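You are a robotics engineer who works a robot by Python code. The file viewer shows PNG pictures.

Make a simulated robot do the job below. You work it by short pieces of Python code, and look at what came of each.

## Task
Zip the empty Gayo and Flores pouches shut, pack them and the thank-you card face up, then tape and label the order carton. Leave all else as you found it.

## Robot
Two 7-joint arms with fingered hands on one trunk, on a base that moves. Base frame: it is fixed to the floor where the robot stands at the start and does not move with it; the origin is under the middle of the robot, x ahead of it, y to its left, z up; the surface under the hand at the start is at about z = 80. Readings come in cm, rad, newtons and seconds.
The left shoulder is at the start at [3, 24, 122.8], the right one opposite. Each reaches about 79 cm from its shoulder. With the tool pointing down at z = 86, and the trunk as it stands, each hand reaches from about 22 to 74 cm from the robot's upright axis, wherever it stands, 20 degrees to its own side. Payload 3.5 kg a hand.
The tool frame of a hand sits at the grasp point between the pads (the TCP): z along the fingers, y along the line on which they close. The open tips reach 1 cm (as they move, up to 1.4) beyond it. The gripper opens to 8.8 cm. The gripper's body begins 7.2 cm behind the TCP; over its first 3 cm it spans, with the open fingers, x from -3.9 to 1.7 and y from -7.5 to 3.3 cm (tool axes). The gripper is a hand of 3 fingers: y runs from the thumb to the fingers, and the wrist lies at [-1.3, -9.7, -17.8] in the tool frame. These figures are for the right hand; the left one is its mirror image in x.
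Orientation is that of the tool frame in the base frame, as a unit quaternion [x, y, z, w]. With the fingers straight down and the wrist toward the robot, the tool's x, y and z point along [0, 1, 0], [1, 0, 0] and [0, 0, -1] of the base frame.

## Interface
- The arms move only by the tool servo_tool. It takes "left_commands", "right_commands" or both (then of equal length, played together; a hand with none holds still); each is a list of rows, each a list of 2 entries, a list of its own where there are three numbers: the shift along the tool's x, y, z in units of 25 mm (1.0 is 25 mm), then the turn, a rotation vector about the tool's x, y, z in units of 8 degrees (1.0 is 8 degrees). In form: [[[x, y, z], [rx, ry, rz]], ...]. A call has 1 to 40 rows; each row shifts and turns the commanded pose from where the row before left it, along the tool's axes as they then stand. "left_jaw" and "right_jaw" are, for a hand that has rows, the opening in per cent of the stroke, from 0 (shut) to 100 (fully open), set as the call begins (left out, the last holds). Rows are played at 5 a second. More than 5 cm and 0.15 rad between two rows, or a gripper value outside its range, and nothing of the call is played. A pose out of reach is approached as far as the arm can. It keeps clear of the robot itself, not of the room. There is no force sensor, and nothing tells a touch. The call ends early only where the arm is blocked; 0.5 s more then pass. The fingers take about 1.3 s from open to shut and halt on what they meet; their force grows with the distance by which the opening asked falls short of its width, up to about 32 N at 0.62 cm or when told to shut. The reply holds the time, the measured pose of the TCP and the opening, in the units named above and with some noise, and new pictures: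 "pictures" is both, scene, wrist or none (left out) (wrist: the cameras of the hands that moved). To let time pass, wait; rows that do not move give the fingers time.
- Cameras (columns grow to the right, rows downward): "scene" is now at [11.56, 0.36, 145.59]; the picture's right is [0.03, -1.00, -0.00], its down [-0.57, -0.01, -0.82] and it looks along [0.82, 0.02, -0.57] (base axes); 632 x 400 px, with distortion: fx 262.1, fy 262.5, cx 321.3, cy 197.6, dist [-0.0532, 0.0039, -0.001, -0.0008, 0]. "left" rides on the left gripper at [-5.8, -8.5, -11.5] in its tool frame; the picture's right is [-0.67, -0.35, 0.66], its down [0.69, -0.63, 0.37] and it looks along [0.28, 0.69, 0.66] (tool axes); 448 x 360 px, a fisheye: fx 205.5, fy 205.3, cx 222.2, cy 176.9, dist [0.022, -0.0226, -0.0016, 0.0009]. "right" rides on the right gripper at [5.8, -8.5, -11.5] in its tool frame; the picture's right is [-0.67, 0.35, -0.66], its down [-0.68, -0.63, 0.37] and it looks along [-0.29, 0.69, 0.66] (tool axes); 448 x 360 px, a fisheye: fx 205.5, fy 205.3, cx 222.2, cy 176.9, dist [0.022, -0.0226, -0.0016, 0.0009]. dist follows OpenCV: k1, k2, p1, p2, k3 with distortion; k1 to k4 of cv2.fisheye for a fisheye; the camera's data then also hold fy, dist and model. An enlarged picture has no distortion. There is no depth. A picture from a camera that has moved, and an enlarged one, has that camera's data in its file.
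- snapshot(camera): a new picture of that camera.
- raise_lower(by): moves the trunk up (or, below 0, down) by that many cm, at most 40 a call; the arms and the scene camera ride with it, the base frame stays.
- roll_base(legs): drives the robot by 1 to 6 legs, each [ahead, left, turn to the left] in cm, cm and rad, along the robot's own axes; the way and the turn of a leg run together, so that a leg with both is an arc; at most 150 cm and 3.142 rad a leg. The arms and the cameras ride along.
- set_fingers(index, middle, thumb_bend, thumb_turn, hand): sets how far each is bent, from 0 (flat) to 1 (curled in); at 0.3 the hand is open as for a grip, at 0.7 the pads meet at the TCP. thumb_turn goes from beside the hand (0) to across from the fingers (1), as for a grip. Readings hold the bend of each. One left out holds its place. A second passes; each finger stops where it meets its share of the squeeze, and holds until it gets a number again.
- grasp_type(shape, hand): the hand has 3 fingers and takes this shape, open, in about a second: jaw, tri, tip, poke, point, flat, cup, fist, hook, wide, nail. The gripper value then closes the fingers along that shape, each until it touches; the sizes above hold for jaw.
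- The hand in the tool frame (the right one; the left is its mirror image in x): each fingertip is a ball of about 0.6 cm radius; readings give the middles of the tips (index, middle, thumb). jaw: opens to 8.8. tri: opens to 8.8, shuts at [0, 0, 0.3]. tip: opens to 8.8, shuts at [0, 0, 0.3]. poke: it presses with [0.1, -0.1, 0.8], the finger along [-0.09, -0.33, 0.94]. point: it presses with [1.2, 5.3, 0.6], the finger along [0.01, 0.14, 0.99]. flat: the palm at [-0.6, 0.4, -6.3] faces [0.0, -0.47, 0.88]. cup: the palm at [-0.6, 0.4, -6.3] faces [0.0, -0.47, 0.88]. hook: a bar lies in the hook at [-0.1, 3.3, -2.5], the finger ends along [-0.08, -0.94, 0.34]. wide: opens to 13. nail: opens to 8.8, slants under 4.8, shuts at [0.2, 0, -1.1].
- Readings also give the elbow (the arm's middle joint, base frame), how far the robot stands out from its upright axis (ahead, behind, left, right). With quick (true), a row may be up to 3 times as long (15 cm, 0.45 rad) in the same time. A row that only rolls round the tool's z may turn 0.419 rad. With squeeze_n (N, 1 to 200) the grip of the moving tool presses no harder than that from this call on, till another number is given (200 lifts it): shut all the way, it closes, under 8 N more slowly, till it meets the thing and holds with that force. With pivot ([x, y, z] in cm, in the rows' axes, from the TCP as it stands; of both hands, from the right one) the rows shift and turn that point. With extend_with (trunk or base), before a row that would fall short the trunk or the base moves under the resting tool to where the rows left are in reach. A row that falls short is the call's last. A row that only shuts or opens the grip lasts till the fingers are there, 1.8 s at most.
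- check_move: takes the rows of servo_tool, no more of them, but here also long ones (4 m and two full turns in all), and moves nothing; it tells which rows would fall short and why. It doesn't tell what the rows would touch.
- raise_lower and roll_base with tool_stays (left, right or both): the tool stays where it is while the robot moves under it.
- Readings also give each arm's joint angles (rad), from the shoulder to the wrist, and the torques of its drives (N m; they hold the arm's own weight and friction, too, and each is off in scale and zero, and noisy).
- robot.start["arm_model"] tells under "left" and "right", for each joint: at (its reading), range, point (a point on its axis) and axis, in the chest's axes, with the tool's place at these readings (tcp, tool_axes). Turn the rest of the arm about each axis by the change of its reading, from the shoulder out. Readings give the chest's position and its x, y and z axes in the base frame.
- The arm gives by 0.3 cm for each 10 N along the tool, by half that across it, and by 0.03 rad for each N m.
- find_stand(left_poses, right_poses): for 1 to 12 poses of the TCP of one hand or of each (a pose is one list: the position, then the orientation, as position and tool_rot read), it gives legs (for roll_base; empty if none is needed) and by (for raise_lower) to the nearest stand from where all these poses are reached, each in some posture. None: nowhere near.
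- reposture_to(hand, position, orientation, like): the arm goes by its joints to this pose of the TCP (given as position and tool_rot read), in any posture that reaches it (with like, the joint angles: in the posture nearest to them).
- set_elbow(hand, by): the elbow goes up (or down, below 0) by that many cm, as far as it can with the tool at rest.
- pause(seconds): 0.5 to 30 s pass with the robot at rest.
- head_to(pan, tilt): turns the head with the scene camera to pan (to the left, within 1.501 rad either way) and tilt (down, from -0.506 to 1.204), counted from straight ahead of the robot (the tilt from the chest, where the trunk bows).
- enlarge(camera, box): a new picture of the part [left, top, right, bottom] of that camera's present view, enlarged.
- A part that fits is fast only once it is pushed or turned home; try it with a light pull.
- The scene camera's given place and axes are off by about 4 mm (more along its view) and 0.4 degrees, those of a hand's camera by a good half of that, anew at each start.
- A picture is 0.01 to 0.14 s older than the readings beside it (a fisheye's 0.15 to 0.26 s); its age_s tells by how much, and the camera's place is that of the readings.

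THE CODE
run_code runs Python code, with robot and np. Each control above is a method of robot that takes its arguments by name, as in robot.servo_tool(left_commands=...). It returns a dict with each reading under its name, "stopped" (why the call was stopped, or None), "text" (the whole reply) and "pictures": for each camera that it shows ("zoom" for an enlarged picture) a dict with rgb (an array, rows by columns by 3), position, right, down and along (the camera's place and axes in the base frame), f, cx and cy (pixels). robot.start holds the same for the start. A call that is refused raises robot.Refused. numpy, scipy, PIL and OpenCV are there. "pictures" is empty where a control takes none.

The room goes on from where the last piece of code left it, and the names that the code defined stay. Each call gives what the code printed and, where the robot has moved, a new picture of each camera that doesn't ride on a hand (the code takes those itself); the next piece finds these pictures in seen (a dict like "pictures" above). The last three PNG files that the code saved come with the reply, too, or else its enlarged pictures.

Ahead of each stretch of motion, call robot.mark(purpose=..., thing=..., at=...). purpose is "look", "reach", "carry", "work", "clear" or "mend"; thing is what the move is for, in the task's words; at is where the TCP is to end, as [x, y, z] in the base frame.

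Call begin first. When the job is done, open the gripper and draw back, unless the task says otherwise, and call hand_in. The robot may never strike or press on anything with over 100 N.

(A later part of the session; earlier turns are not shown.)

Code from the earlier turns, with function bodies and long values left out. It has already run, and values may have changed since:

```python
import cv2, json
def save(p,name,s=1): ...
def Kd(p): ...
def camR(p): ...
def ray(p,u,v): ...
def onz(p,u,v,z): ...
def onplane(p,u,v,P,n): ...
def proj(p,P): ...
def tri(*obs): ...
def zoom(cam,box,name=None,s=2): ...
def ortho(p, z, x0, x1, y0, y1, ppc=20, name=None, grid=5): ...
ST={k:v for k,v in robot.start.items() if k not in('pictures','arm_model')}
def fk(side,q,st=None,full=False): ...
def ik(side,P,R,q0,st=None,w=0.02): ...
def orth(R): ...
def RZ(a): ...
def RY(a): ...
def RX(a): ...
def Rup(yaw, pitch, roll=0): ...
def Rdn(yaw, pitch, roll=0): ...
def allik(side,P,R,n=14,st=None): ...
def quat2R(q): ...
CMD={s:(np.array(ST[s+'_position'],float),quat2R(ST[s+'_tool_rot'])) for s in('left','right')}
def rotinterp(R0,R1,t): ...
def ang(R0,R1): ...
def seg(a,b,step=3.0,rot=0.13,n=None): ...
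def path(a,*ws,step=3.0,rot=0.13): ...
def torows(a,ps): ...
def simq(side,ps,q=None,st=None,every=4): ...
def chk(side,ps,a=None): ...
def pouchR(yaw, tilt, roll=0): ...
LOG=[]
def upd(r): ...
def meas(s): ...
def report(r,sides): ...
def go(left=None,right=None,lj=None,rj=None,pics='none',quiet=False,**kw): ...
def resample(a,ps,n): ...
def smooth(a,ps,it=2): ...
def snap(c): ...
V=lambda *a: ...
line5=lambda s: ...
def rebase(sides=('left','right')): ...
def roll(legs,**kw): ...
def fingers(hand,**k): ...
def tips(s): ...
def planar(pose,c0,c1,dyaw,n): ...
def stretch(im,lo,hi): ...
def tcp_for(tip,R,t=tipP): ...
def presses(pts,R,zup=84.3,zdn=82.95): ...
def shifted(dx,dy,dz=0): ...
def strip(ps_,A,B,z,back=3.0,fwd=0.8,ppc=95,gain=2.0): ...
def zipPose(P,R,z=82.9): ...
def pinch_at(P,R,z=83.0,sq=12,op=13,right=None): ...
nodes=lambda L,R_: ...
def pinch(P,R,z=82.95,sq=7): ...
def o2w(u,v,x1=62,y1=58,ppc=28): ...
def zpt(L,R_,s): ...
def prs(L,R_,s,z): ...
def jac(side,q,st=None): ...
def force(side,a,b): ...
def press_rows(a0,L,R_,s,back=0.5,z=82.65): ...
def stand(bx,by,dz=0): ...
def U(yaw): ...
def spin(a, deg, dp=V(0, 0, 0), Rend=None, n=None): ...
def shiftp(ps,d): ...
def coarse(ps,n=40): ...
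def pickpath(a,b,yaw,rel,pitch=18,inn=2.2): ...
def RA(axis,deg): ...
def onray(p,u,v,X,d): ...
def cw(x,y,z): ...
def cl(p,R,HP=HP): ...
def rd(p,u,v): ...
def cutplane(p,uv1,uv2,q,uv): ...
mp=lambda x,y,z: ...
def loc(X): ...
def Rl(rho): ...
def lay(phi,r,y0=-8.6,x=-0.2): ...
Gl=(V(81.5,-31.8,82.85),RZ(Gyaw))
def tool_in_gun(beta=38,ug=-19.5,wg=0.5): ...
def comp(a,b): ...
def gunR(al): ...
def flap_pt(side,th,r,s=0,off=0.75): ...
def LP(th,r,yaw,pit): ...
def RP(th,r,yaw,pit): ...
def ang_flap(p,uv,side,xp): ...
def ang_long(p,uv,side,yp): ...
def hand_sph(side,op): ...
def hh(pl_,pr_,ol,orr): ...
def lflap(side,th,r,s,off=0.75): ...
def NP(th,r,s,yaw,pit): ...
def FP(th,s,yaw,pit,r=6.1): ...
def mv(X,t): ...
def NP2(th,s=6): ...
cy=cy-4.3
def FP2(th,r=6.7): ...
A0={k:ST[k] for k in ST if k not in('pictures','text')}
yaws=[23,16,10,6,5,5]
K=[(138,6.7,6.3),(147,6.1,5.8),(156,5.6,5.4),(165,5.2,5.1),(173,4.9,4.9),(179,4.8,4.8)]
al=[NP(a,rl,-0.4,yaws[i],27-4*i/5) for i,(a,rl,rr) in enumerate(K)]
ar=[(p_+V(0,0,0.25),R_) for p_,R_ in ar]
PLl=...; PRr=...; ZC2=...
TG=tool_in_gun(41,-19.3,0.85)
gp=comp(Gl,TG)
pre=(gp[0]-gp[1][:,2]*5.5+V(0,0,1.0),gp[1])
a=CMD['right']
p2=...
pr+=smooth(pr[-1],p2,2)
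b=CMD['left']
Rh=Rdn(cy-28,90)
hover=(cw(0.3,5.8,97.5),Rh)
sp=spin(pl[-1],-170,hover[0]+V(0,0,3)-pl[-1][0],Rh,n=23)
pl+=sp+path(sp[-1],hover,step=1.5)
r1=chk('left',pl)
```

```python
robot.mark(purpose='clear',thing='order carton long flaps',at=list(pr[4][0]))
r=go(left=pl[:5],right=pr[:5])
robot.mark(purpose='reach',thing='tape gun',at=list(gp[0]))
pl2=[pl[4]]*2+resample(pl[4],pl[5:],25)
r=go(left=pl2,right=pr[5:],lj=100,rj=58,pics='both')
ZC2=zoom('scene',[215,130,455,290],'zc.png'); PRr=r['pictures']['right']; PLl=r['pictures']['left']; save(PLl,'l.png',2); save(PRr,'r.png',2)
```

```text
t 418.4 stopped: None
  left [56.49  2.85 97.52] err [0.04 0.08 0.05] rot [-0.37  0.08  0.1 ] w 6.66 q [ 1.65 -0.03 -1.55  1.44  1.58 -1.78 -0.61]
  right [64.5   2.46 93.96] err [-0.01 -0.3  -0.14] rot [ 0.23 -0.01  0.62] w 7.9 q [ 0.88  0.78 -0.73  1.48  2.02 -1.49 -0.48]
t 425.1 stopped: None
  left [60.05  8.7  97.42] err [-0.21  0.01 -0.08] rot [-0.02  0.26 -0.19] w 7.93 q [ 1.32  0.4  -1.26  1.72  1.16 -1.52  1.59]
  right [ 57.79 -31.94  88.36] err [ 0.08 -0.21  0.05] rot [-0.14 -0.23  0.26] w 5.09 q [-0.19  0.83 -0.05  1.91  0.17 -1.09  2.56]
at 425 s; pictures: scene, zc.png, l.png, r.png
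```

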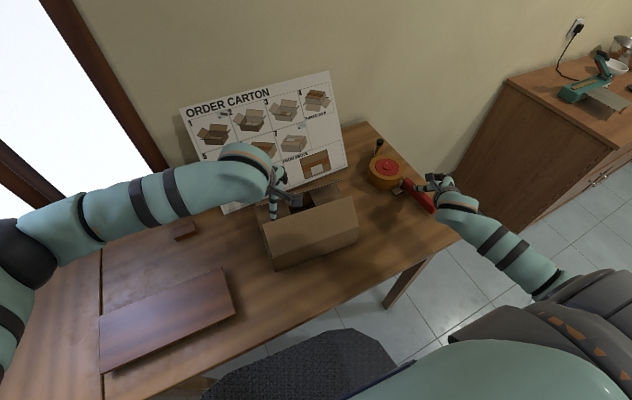

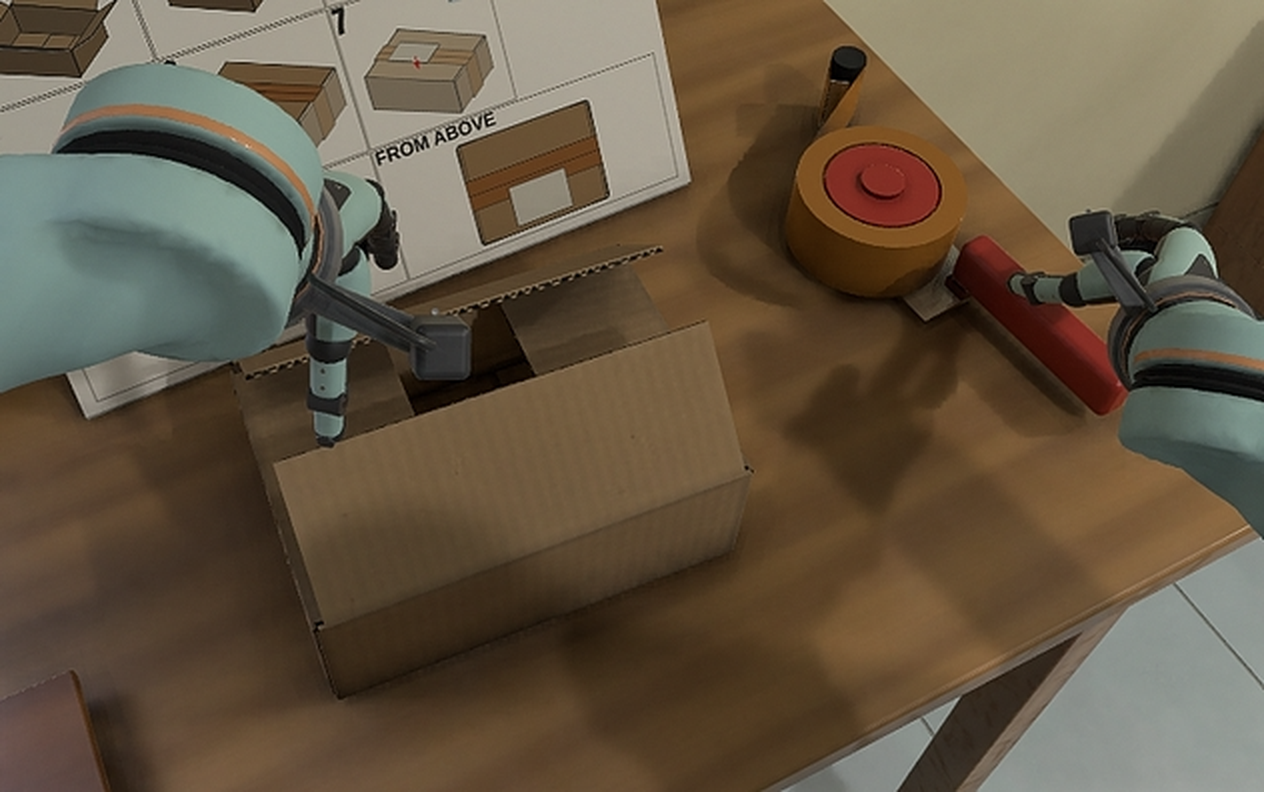

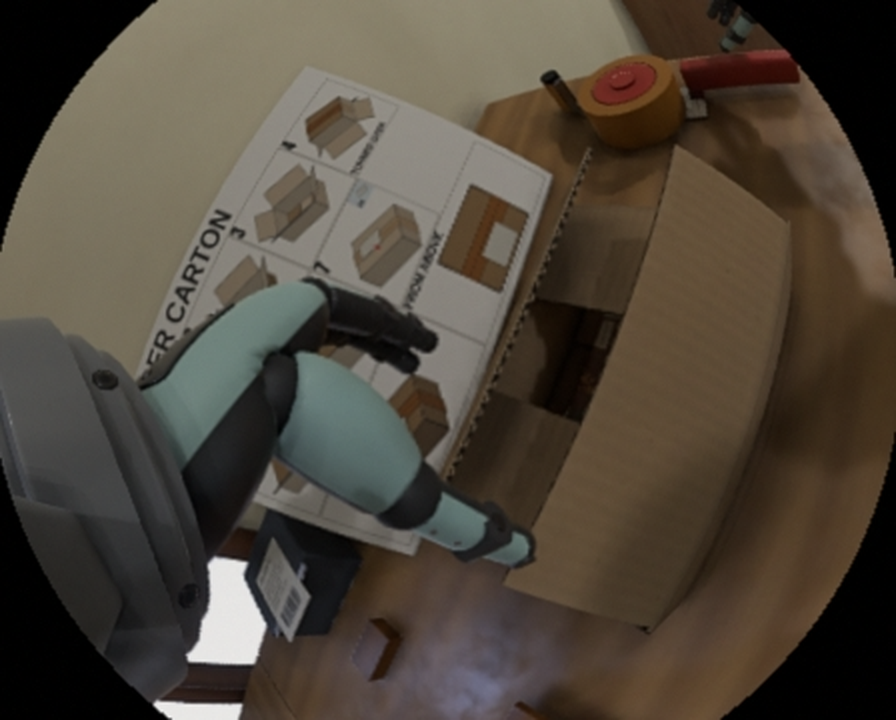

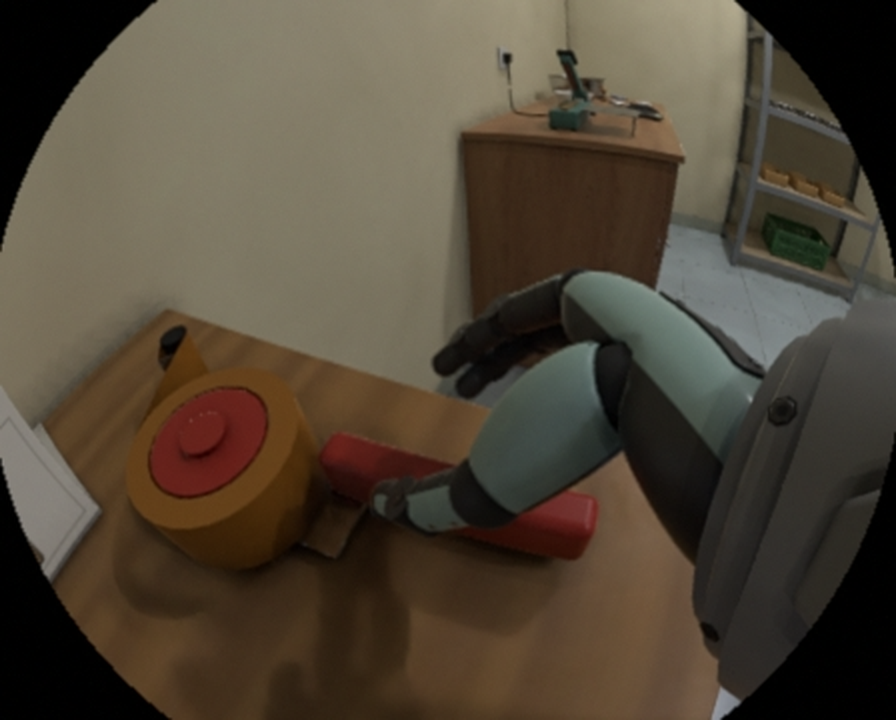

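```python
print('tips',loc(tri((ZC2,274,464),(PLl,504/2,587/2))[0]),loc(tri((ZC2,707,321),(PLl,677/2,146/2))[0]),loc(tri((ZC2,662,249),(PLl,590/2,148/2))[0]))
print([loc(onz(ZC2,*uv,88.2)) for uv in((317,626),(750,469),(234,365))],loc(onz(ZC2,340,697,80)),loc(onz(ZC2,732,551,80)))
RH=zoom('right',[145,175,310,305],'rh.png')
ZH=zoom('scene',[390,165,450,225],'zh.png')
```

```text
tips [-2.92 10.86 94.31] [ -2.5  -11.01  94.14] [  2.55 -10.84  94.39]
[array([-8.23, 11.09, 88.2 ]), array([ -7.9 , -11.55,  88.2 ]), array([ 7.9 , 11.23, 88.2 ])] [-8.36 11.01 80.  ] [ -8.17 -11.56  80.  ]
at 428 s; pictures: rh.png, zh.png
```

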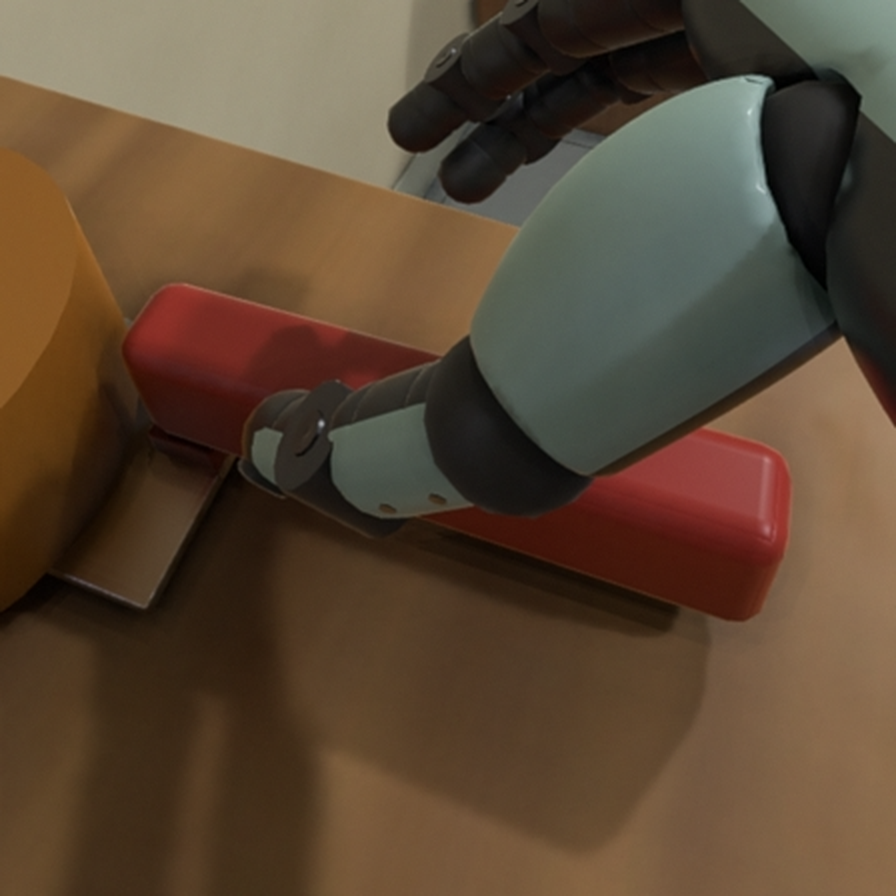

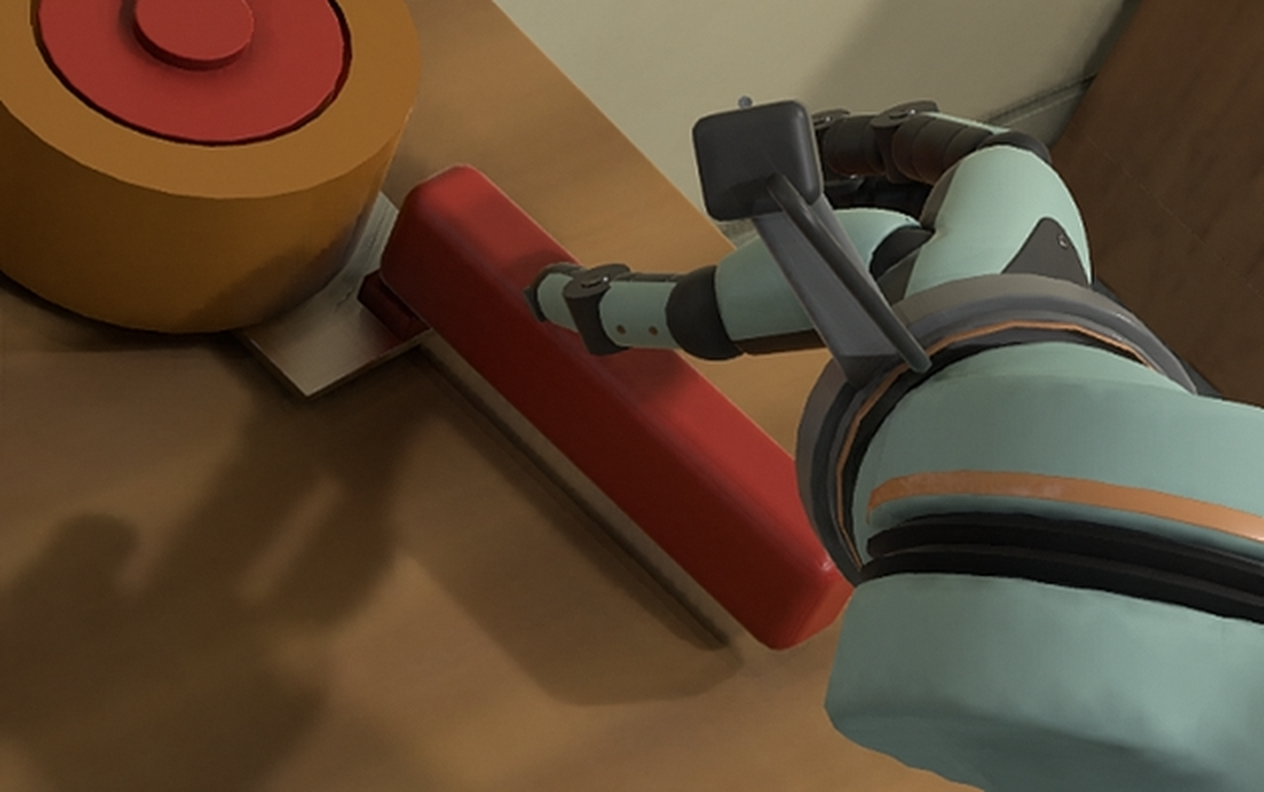

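```python
def ing(X): return np.round(Gl[1].T@(X-Gl[0]),2)
for n,a_,b_ in (('front top R',(178,284),(463,166)),('front top L',(124,346),(405,205)),('front bot L',(157,423),(381,268)),('rear bot L',(745,620),(778,648)),('rear top L',(772,535),(828,567)),('plate',(146,608),(307,394))):
    X,e=tri((RH,*a_),(ZH,*b_)); print(n,X,ing(X),e)
def drawbox(p,lo,hi,G=None,col=(0,255,0),im=None):
    G=G or Gl; im=p['rgb'].copy() if im is None else im
    C=np.array([[x,y,z] for x in(lo[0],hi[0]) for y in(lo[1],hi[1]) for z in(lo[2],hi[2])]); uv=proj(p,G[0]+C@G[1].T)
    for i in range(8):
        for j in range(i):
            if bin(i^j).count('1')==1: cv2.line(im,tuple(int(round(t)) for t in uv[i]),tuple(int(round(t)) for t in uv[j]),col,1)
    return im
save(drawbox(RH,(-30.1,2.9,-0.9),(-17.2,5.1,2.25)),'a.png'); save(drawbox(ZH,(-30.1,2.9,-0.9),(-17.2,5.1,2.25)),'b.png')
```

```text
front top R [ 65.29 -33.32  82.39] [-16.24   1.18  -0.46] 0.21
front top L [ 64.56 -31.02  82.94] [-16.57   3.57   0.09] 0.02
front bot L [ 63.82 -30.45  81.36] [-17.22   4.25  -1.49] 0.24
rear bot L [ 50.92 -32.01  82.48] [-30.2    4.84  -0.37] 0.11
rear top L [ 51.   -32.14  85.36] [-30.14   4.7    2.51] 0.14
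plate [ 61.73 -27.42  80.36] [-18.78   7.58  -2.49] 0.23
at 428 s; pictures: a.png, b.png
```

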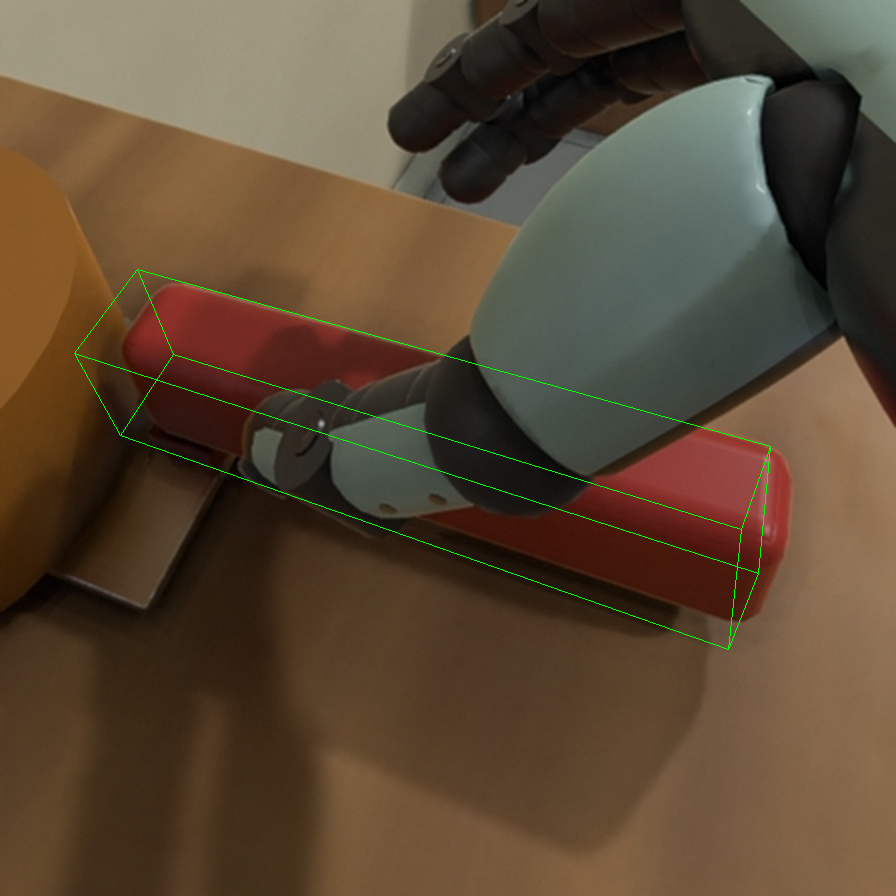

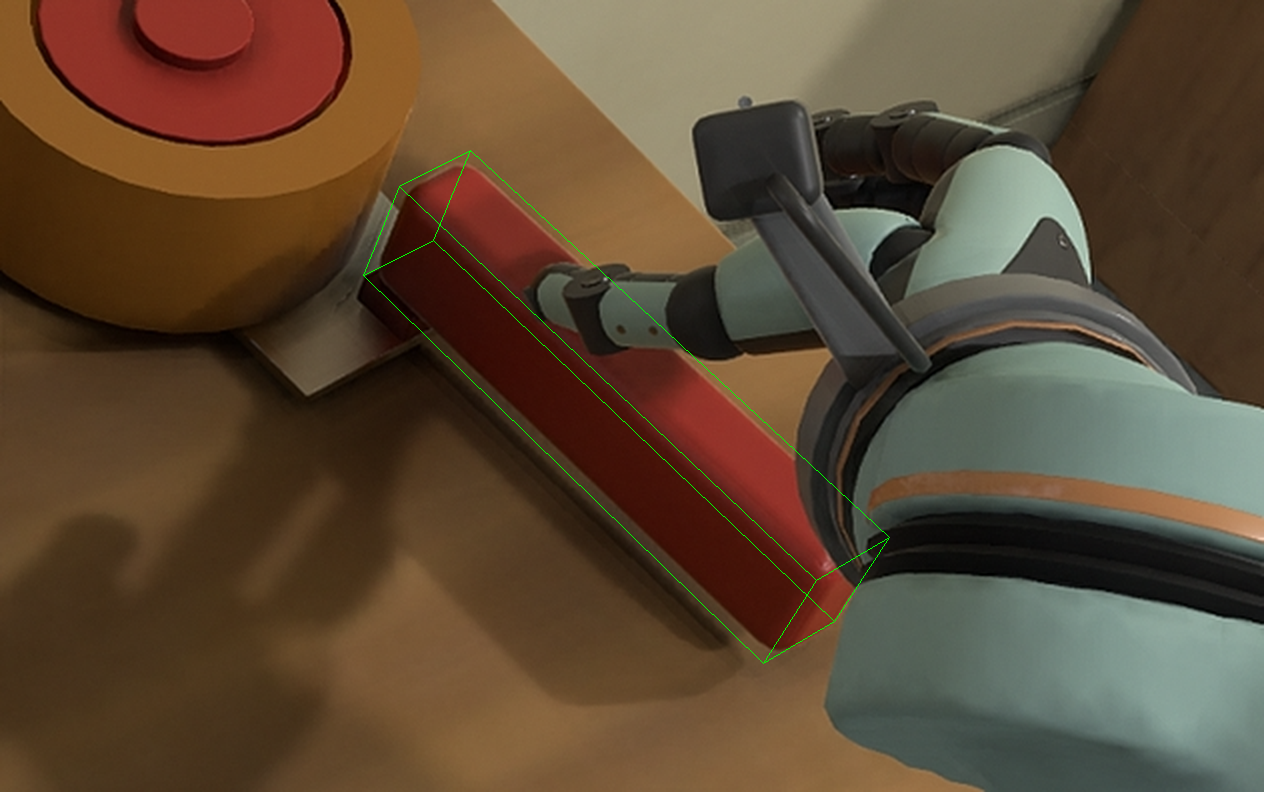

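```python
print(meas('left')); print(meas('right'))
```

```text
(array([60.05,  8.7 , 97.42]), array([[ 0.47,  0.88, -0.  ],
       [ 0.88, -0.47, -0.  ],
       [-0.  , -0.  , -1.  ]]))
(array([ 57.79, -31.94,  88.36]), array([[ 0.64,  0.17,  0.75],
       [ 0.11, -0.99,  0.13],
       [ 0.76,  0.  , -0.65]]))
at 428 s; pictures: none, as the robot has not moved
```

```python
ps_=snap('scene'); save(ps_,'a.png',2)
pl=snap('left'); pr=snap('right')
save(np.hstack([pl['rgb'],pr['rgb']]),'b.png',1.6)
z=zoom('scene',[170,90,400,260],'c.png',2)
print(ps_['position'],ps_['along'])
```

```text
[ 24.28  14.02 143.1 ] [ 0.56 -0.24 -0.79]
at 431 s; pictures: a.png, b.png, c.png
```

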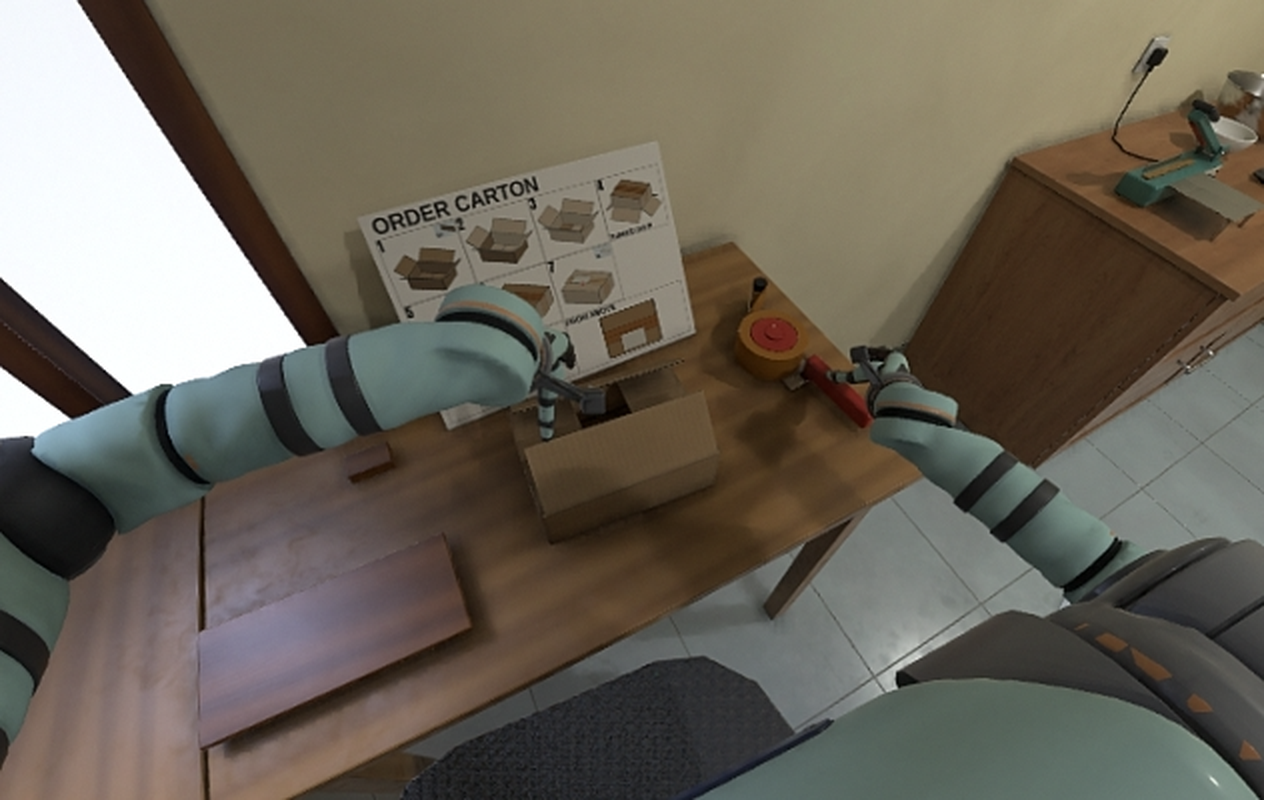

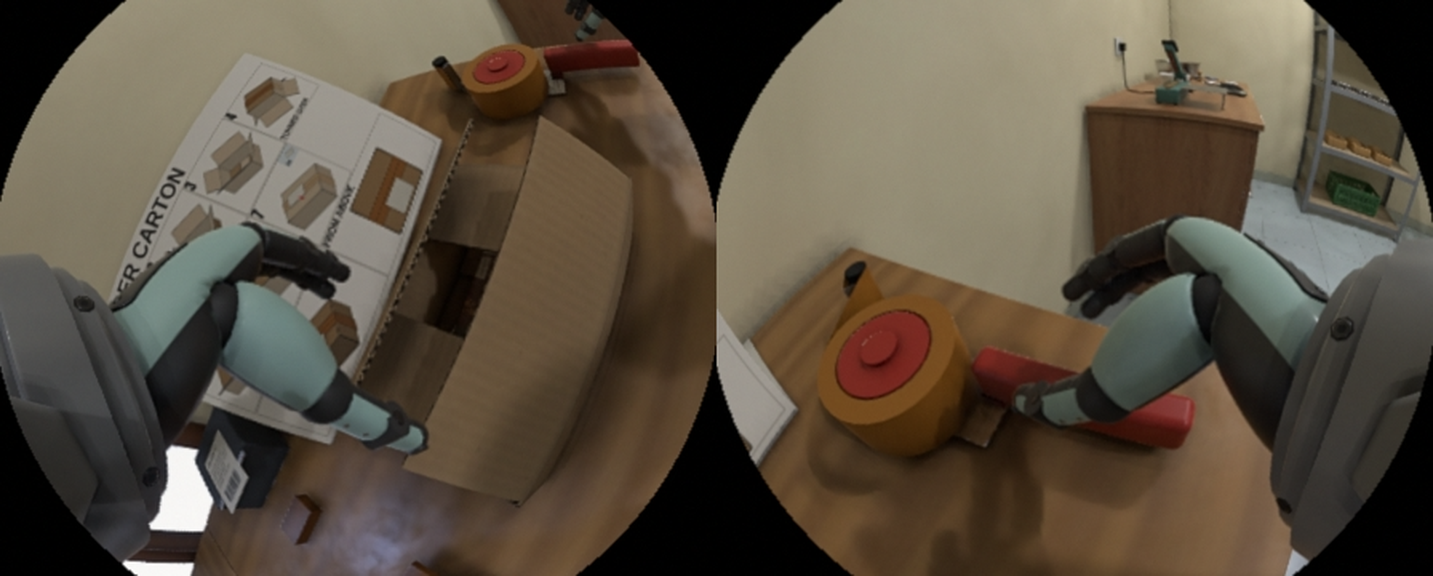

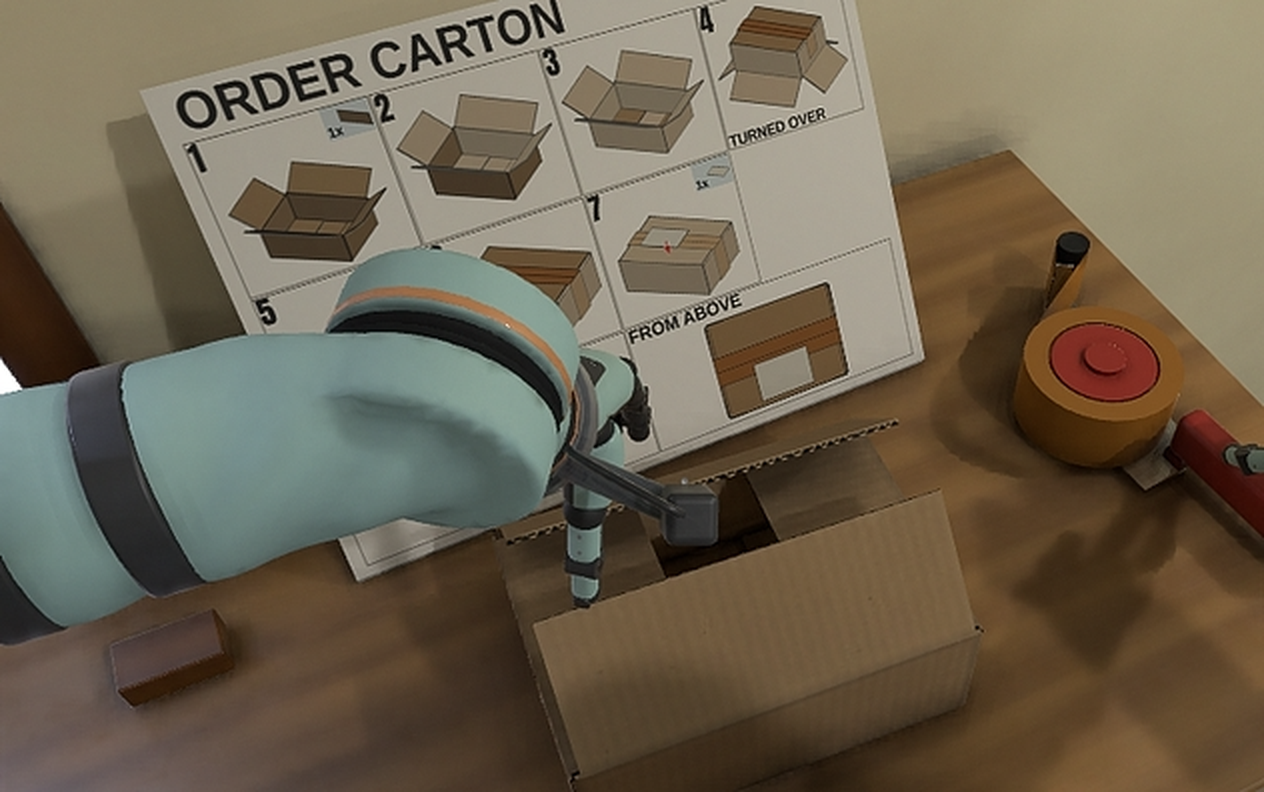

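```python
TG=tool_in_gun(41,-19.8,1.05); TG=(V(-19.8,3.9,1.05),TG[1]); gp=comp(Gl,TG); print(gp[0],CMD['right'][0],ang(gp[1],CMD['right'][1]))
im=drawbox(pr,(-30.4,2.9,-0.6),(-17.9,4.9,2.3)); 
Lh=(cw(-0.2,5.8,89.7),Rdn(-18,90))
L=path(CMD['left'],(cw(-0.2,5.8,94.0),Rdn(-18,90),1.8),(cw(-0.2,5.8,90.8),Lh[1],1.1),(Lh[0],Lh[1],0.6))
Rr=path(CMD['right'],(gp[0]-1.5*gp[1][:,2],gp[1],1.3),(gp[0],gp[1],0.6))
robot.mark(purpose='work',thing='order carton flaps (left hand); tape gun (right hand reaches)',at=[float(x) for x in Lh[0]])
r=go(left=L,right=Rr,lj=85,rj=58,pics='wrist',squeeze_n=200); l0=LOG[-1]
save(np.hstack([r['pictures']['left']['rgb'],drawbox(r['pictures']['right'],(-30.4,2.9,-0.6),(-17.9,4.9,2.3))]),'b.png',1.6)
z=zoom('scene',[230,120,460,290],'c.png',2)
print([loc(t) for t in tips('left')],[ing(t) for t in tips('right')])
```

```text
[ 61.33 -31.22  83.9 ] [ 57.71 -31.73  88.31] 1.5855097512445008e-16
t 432.7 stopped: None
  left [59.66  8.56 89.93] err [-0.1  -0.13  0.23] rot [-0.28 -0.2   0.02] w 7.1 q [ 1.2   0.3  -1.35  1.6   0.97 -1.53  1.78]
  right [ 61.3  -31.54  83.85] err [-0.03 -0.32 -0.05] rot [-0.2  -0.13  0.37] w 5.09 q [-0.05  0.75 -0.15  1.68  0.04 -0.99  2.57]
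[array([ 3.23,  4.  , 89.55]), array([ 3.68,  5.3 , 89.6 ]), array([-3.47,  6.87, 89.49])] [array([-19.33,   0.34,   1.14]), array([-20.2 ,   0.55,   0.1 ]), array([-19.75,   6.81,   0.84])]
at 433 s; pictures: scene, b.png, c.png
```

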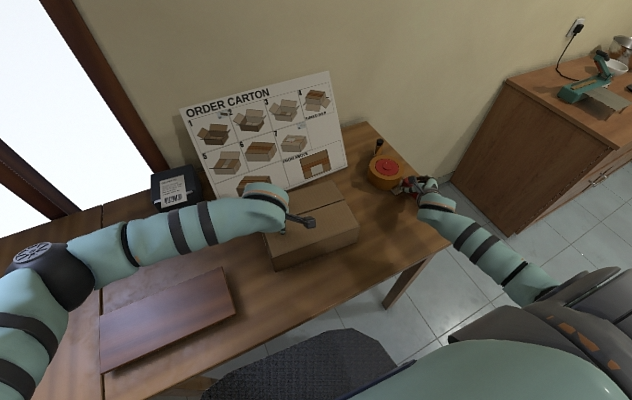

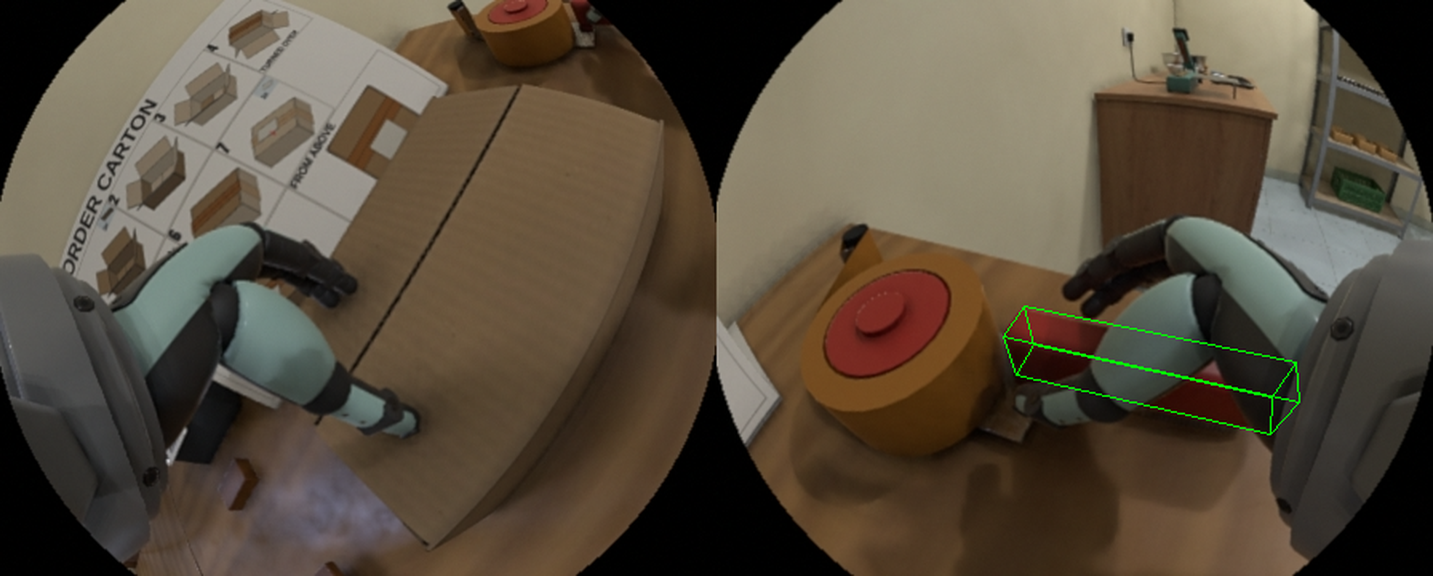

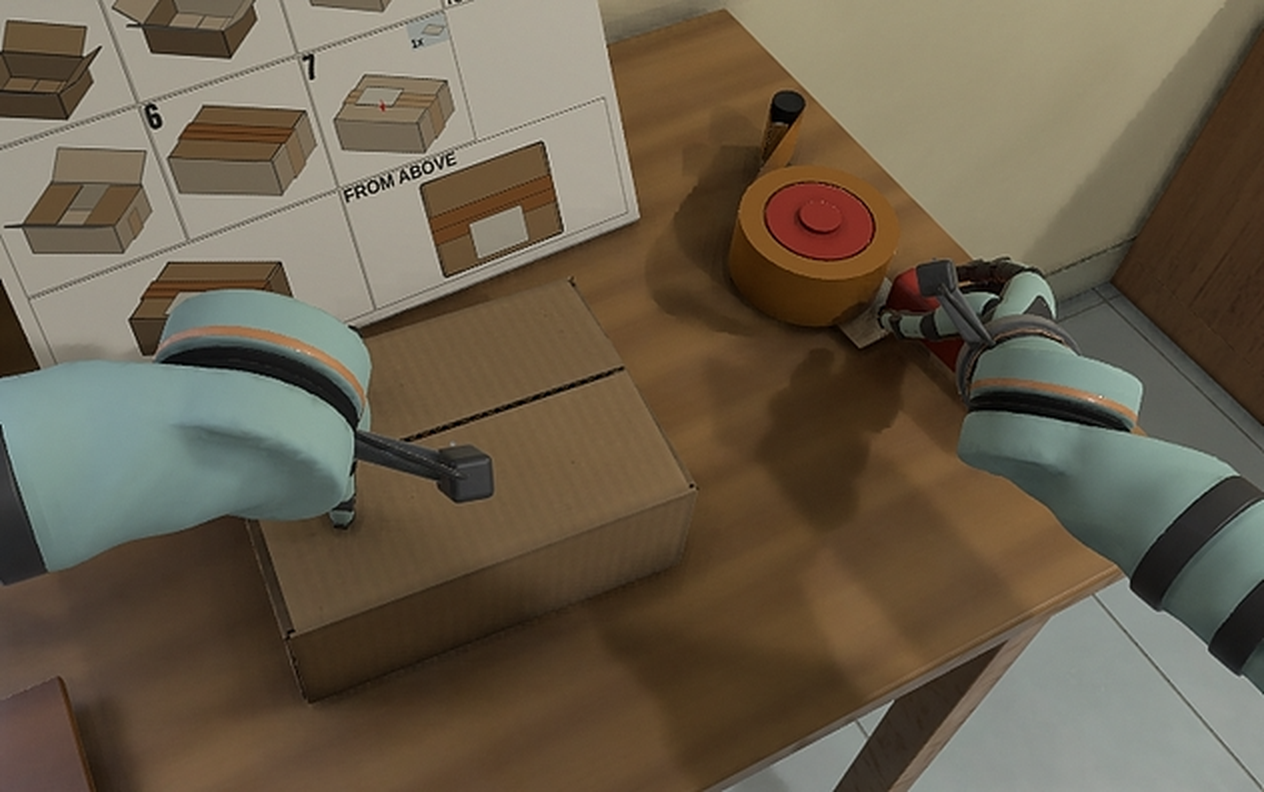

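```python
zr=zoom('right',[130,100,330,300],None,1); print(zr['rgb'].shape)
im=drawbox(zr,(-30.4,2.9,-0.6),(-17.9,4.9,2.3)); save(im,'a.png',2)
zs=zoom('scene',[375,150,455,215],None,2); save(drawbox(zs,(-30.4,2.9,-0.6),(-17.9,4.9,2.3)),'b.png')
zc=zoom('scene',[255,160,375,280],'c.png',2); print(zc['rgb'].shape)
print(ST['left_fingertips'],ST['right_fingertips'])
```

```text
(448, 448, 3)
(792, 1264, 3)
[[-0.49, 3.87, 0.4], [0.89, 3.89, 0.35], [0.15, -3.39, 0.42]] [[0.44, 3.25, 0.32], [-0.91, 3.03, 0.34], [-0.01, -3.22, 0.21]]
at 433 s; pictures: a.png, b.png, c.png
```

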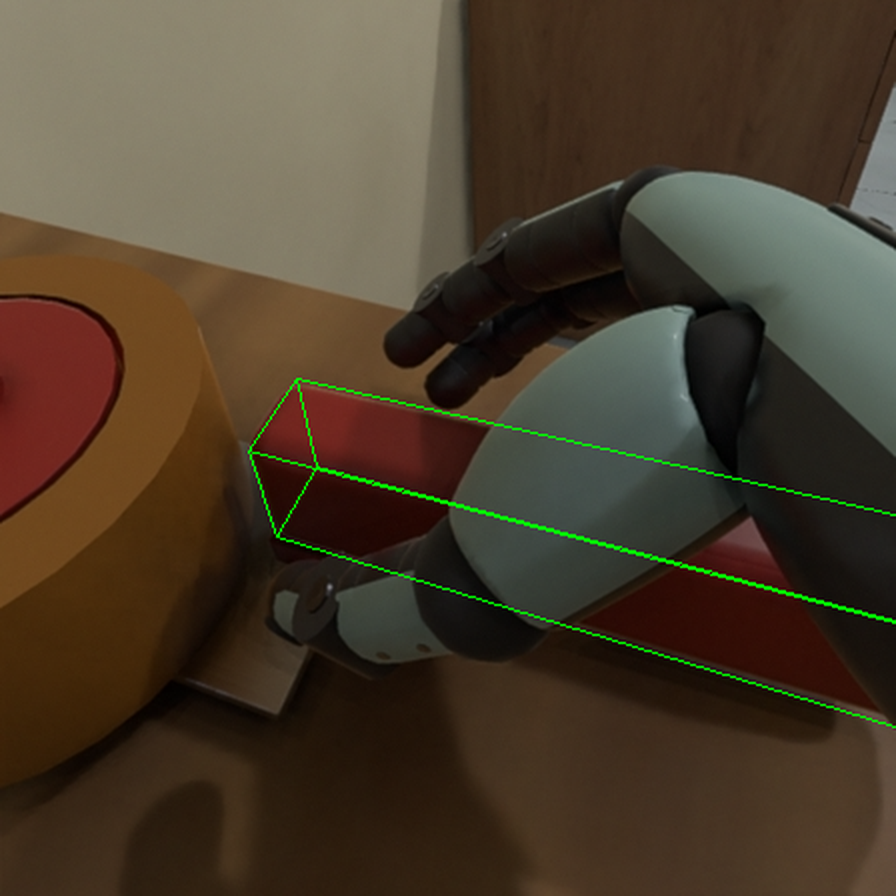

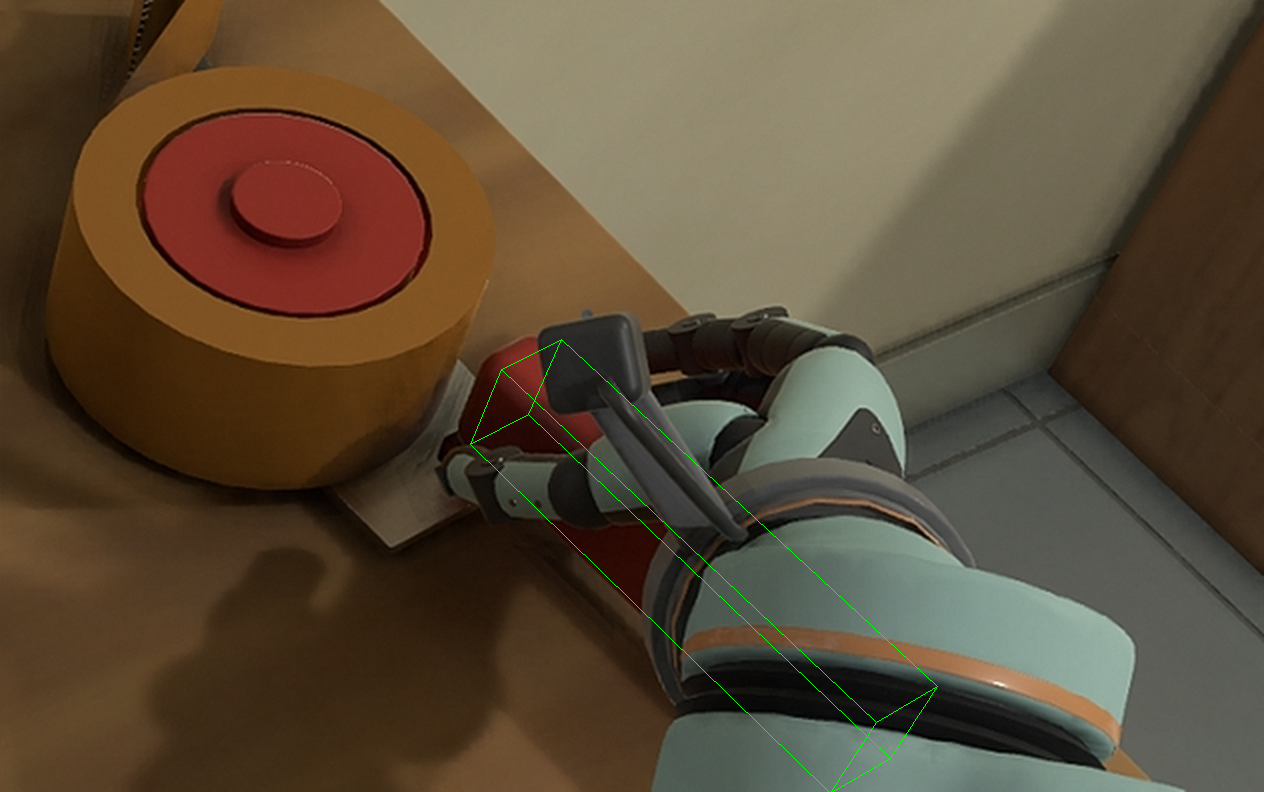

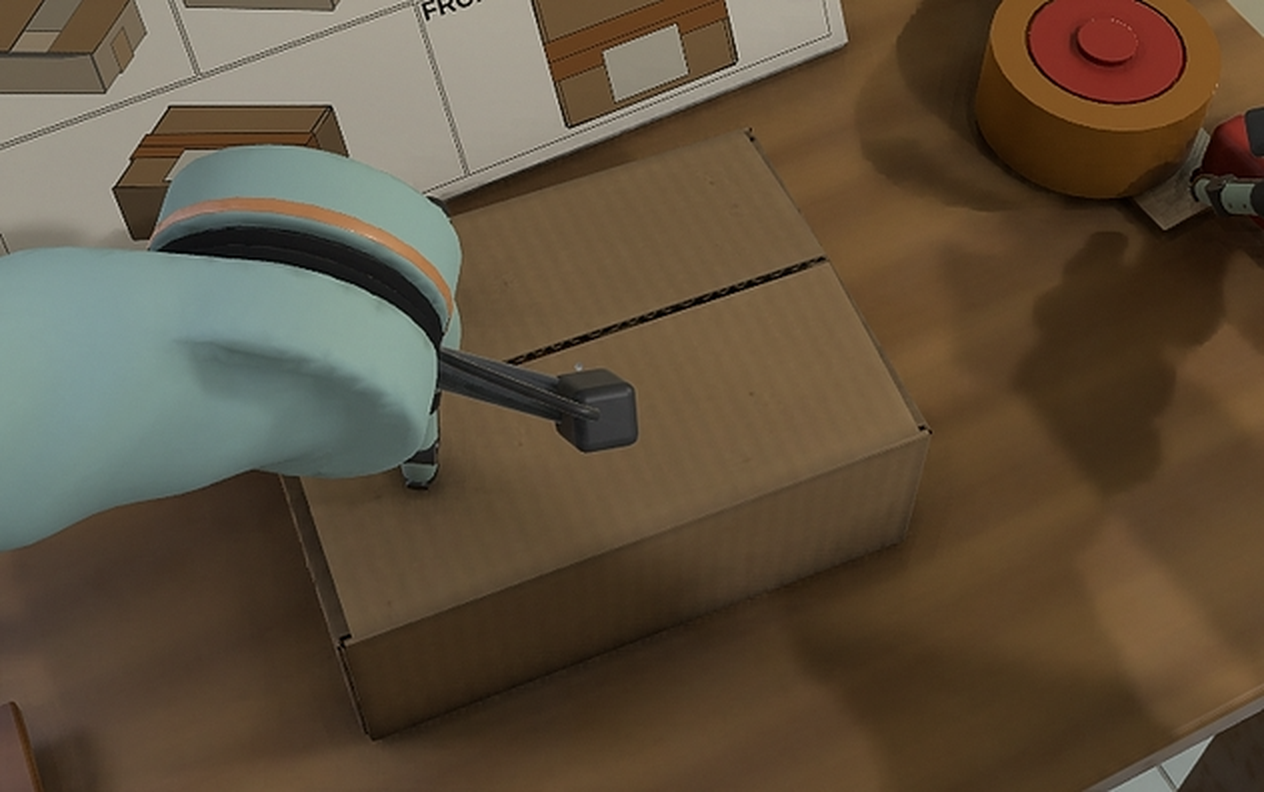

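```python
CMD['right']=meas('right')
robot.mark(purpose='reach',thing='tape gun',at=[float(x) for x in gp[0]])
Lh=(cw(-0.2,5.8,89.15),Rdn(-18,90))
Rr=[gp]*7
r=go(left=path(CMD['left'],Lh,step=.2),right=Rr,rj=0,pics='wrist',squeeze_n=200); l1=LOG[-1]
print(force('left',l0,l1),force('right',l0,l1))
print([loc(t) for t in tips('left')],[ing(t) for t in tips('right')],ST['right_fingertips'],ST['right_bend'])
pr0=snap('right'); Tgrasp=meas('right')
zr0=zoom('right',[50,110,250,310],None,1); save(drawbox(zr0,(-30.4,2.9,-0.6),(-17.9,4.9,2.3)),'a.png',2)
save(np.hstack([r['pictures']['left']['rgb'],pr0['rgb']]),'b.png',1.6)
```

```text
t 434.6 stopped: None
  left [59.81  8.57 89.5 ] err [ 0.05 -0.12  0.35] rot [-0.28 -0.2   0.02] w 7.5 q [ 1.2   0.29 -1.36  1.59  0.96 -1.52  1.78]
  right [ 61.6  -31.09  83.79] err [ 0.27  0.13 -0.11] rot [-0.2  -0.13  0.37] w 1.95 q [-0.04  0.74 -0.15  1.68  0.04 -1.    2.57]
[-0.77  0.81  3.2 ] [-2.47  1.01  1.19]
[array([ 3.74,  3.91, 89.11]), array([ 4.04,  5.21, 89.16]), array([-4.  ,  6.97, 89.  ])] [array([-18.99,   2.5 ,   1.12]), array([-19.97,   2.6 ,   0.02]), array([-19.31,   5.36,   0.94])] [[0.47, 1.49, 0.27], [-1.01, 1.38, 0.25], [0.14, -1.37, 0.15]] [0.63, 0.63, 0.61, 1.0]
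at 435 s; pictures: scene, a.png, b.png
```

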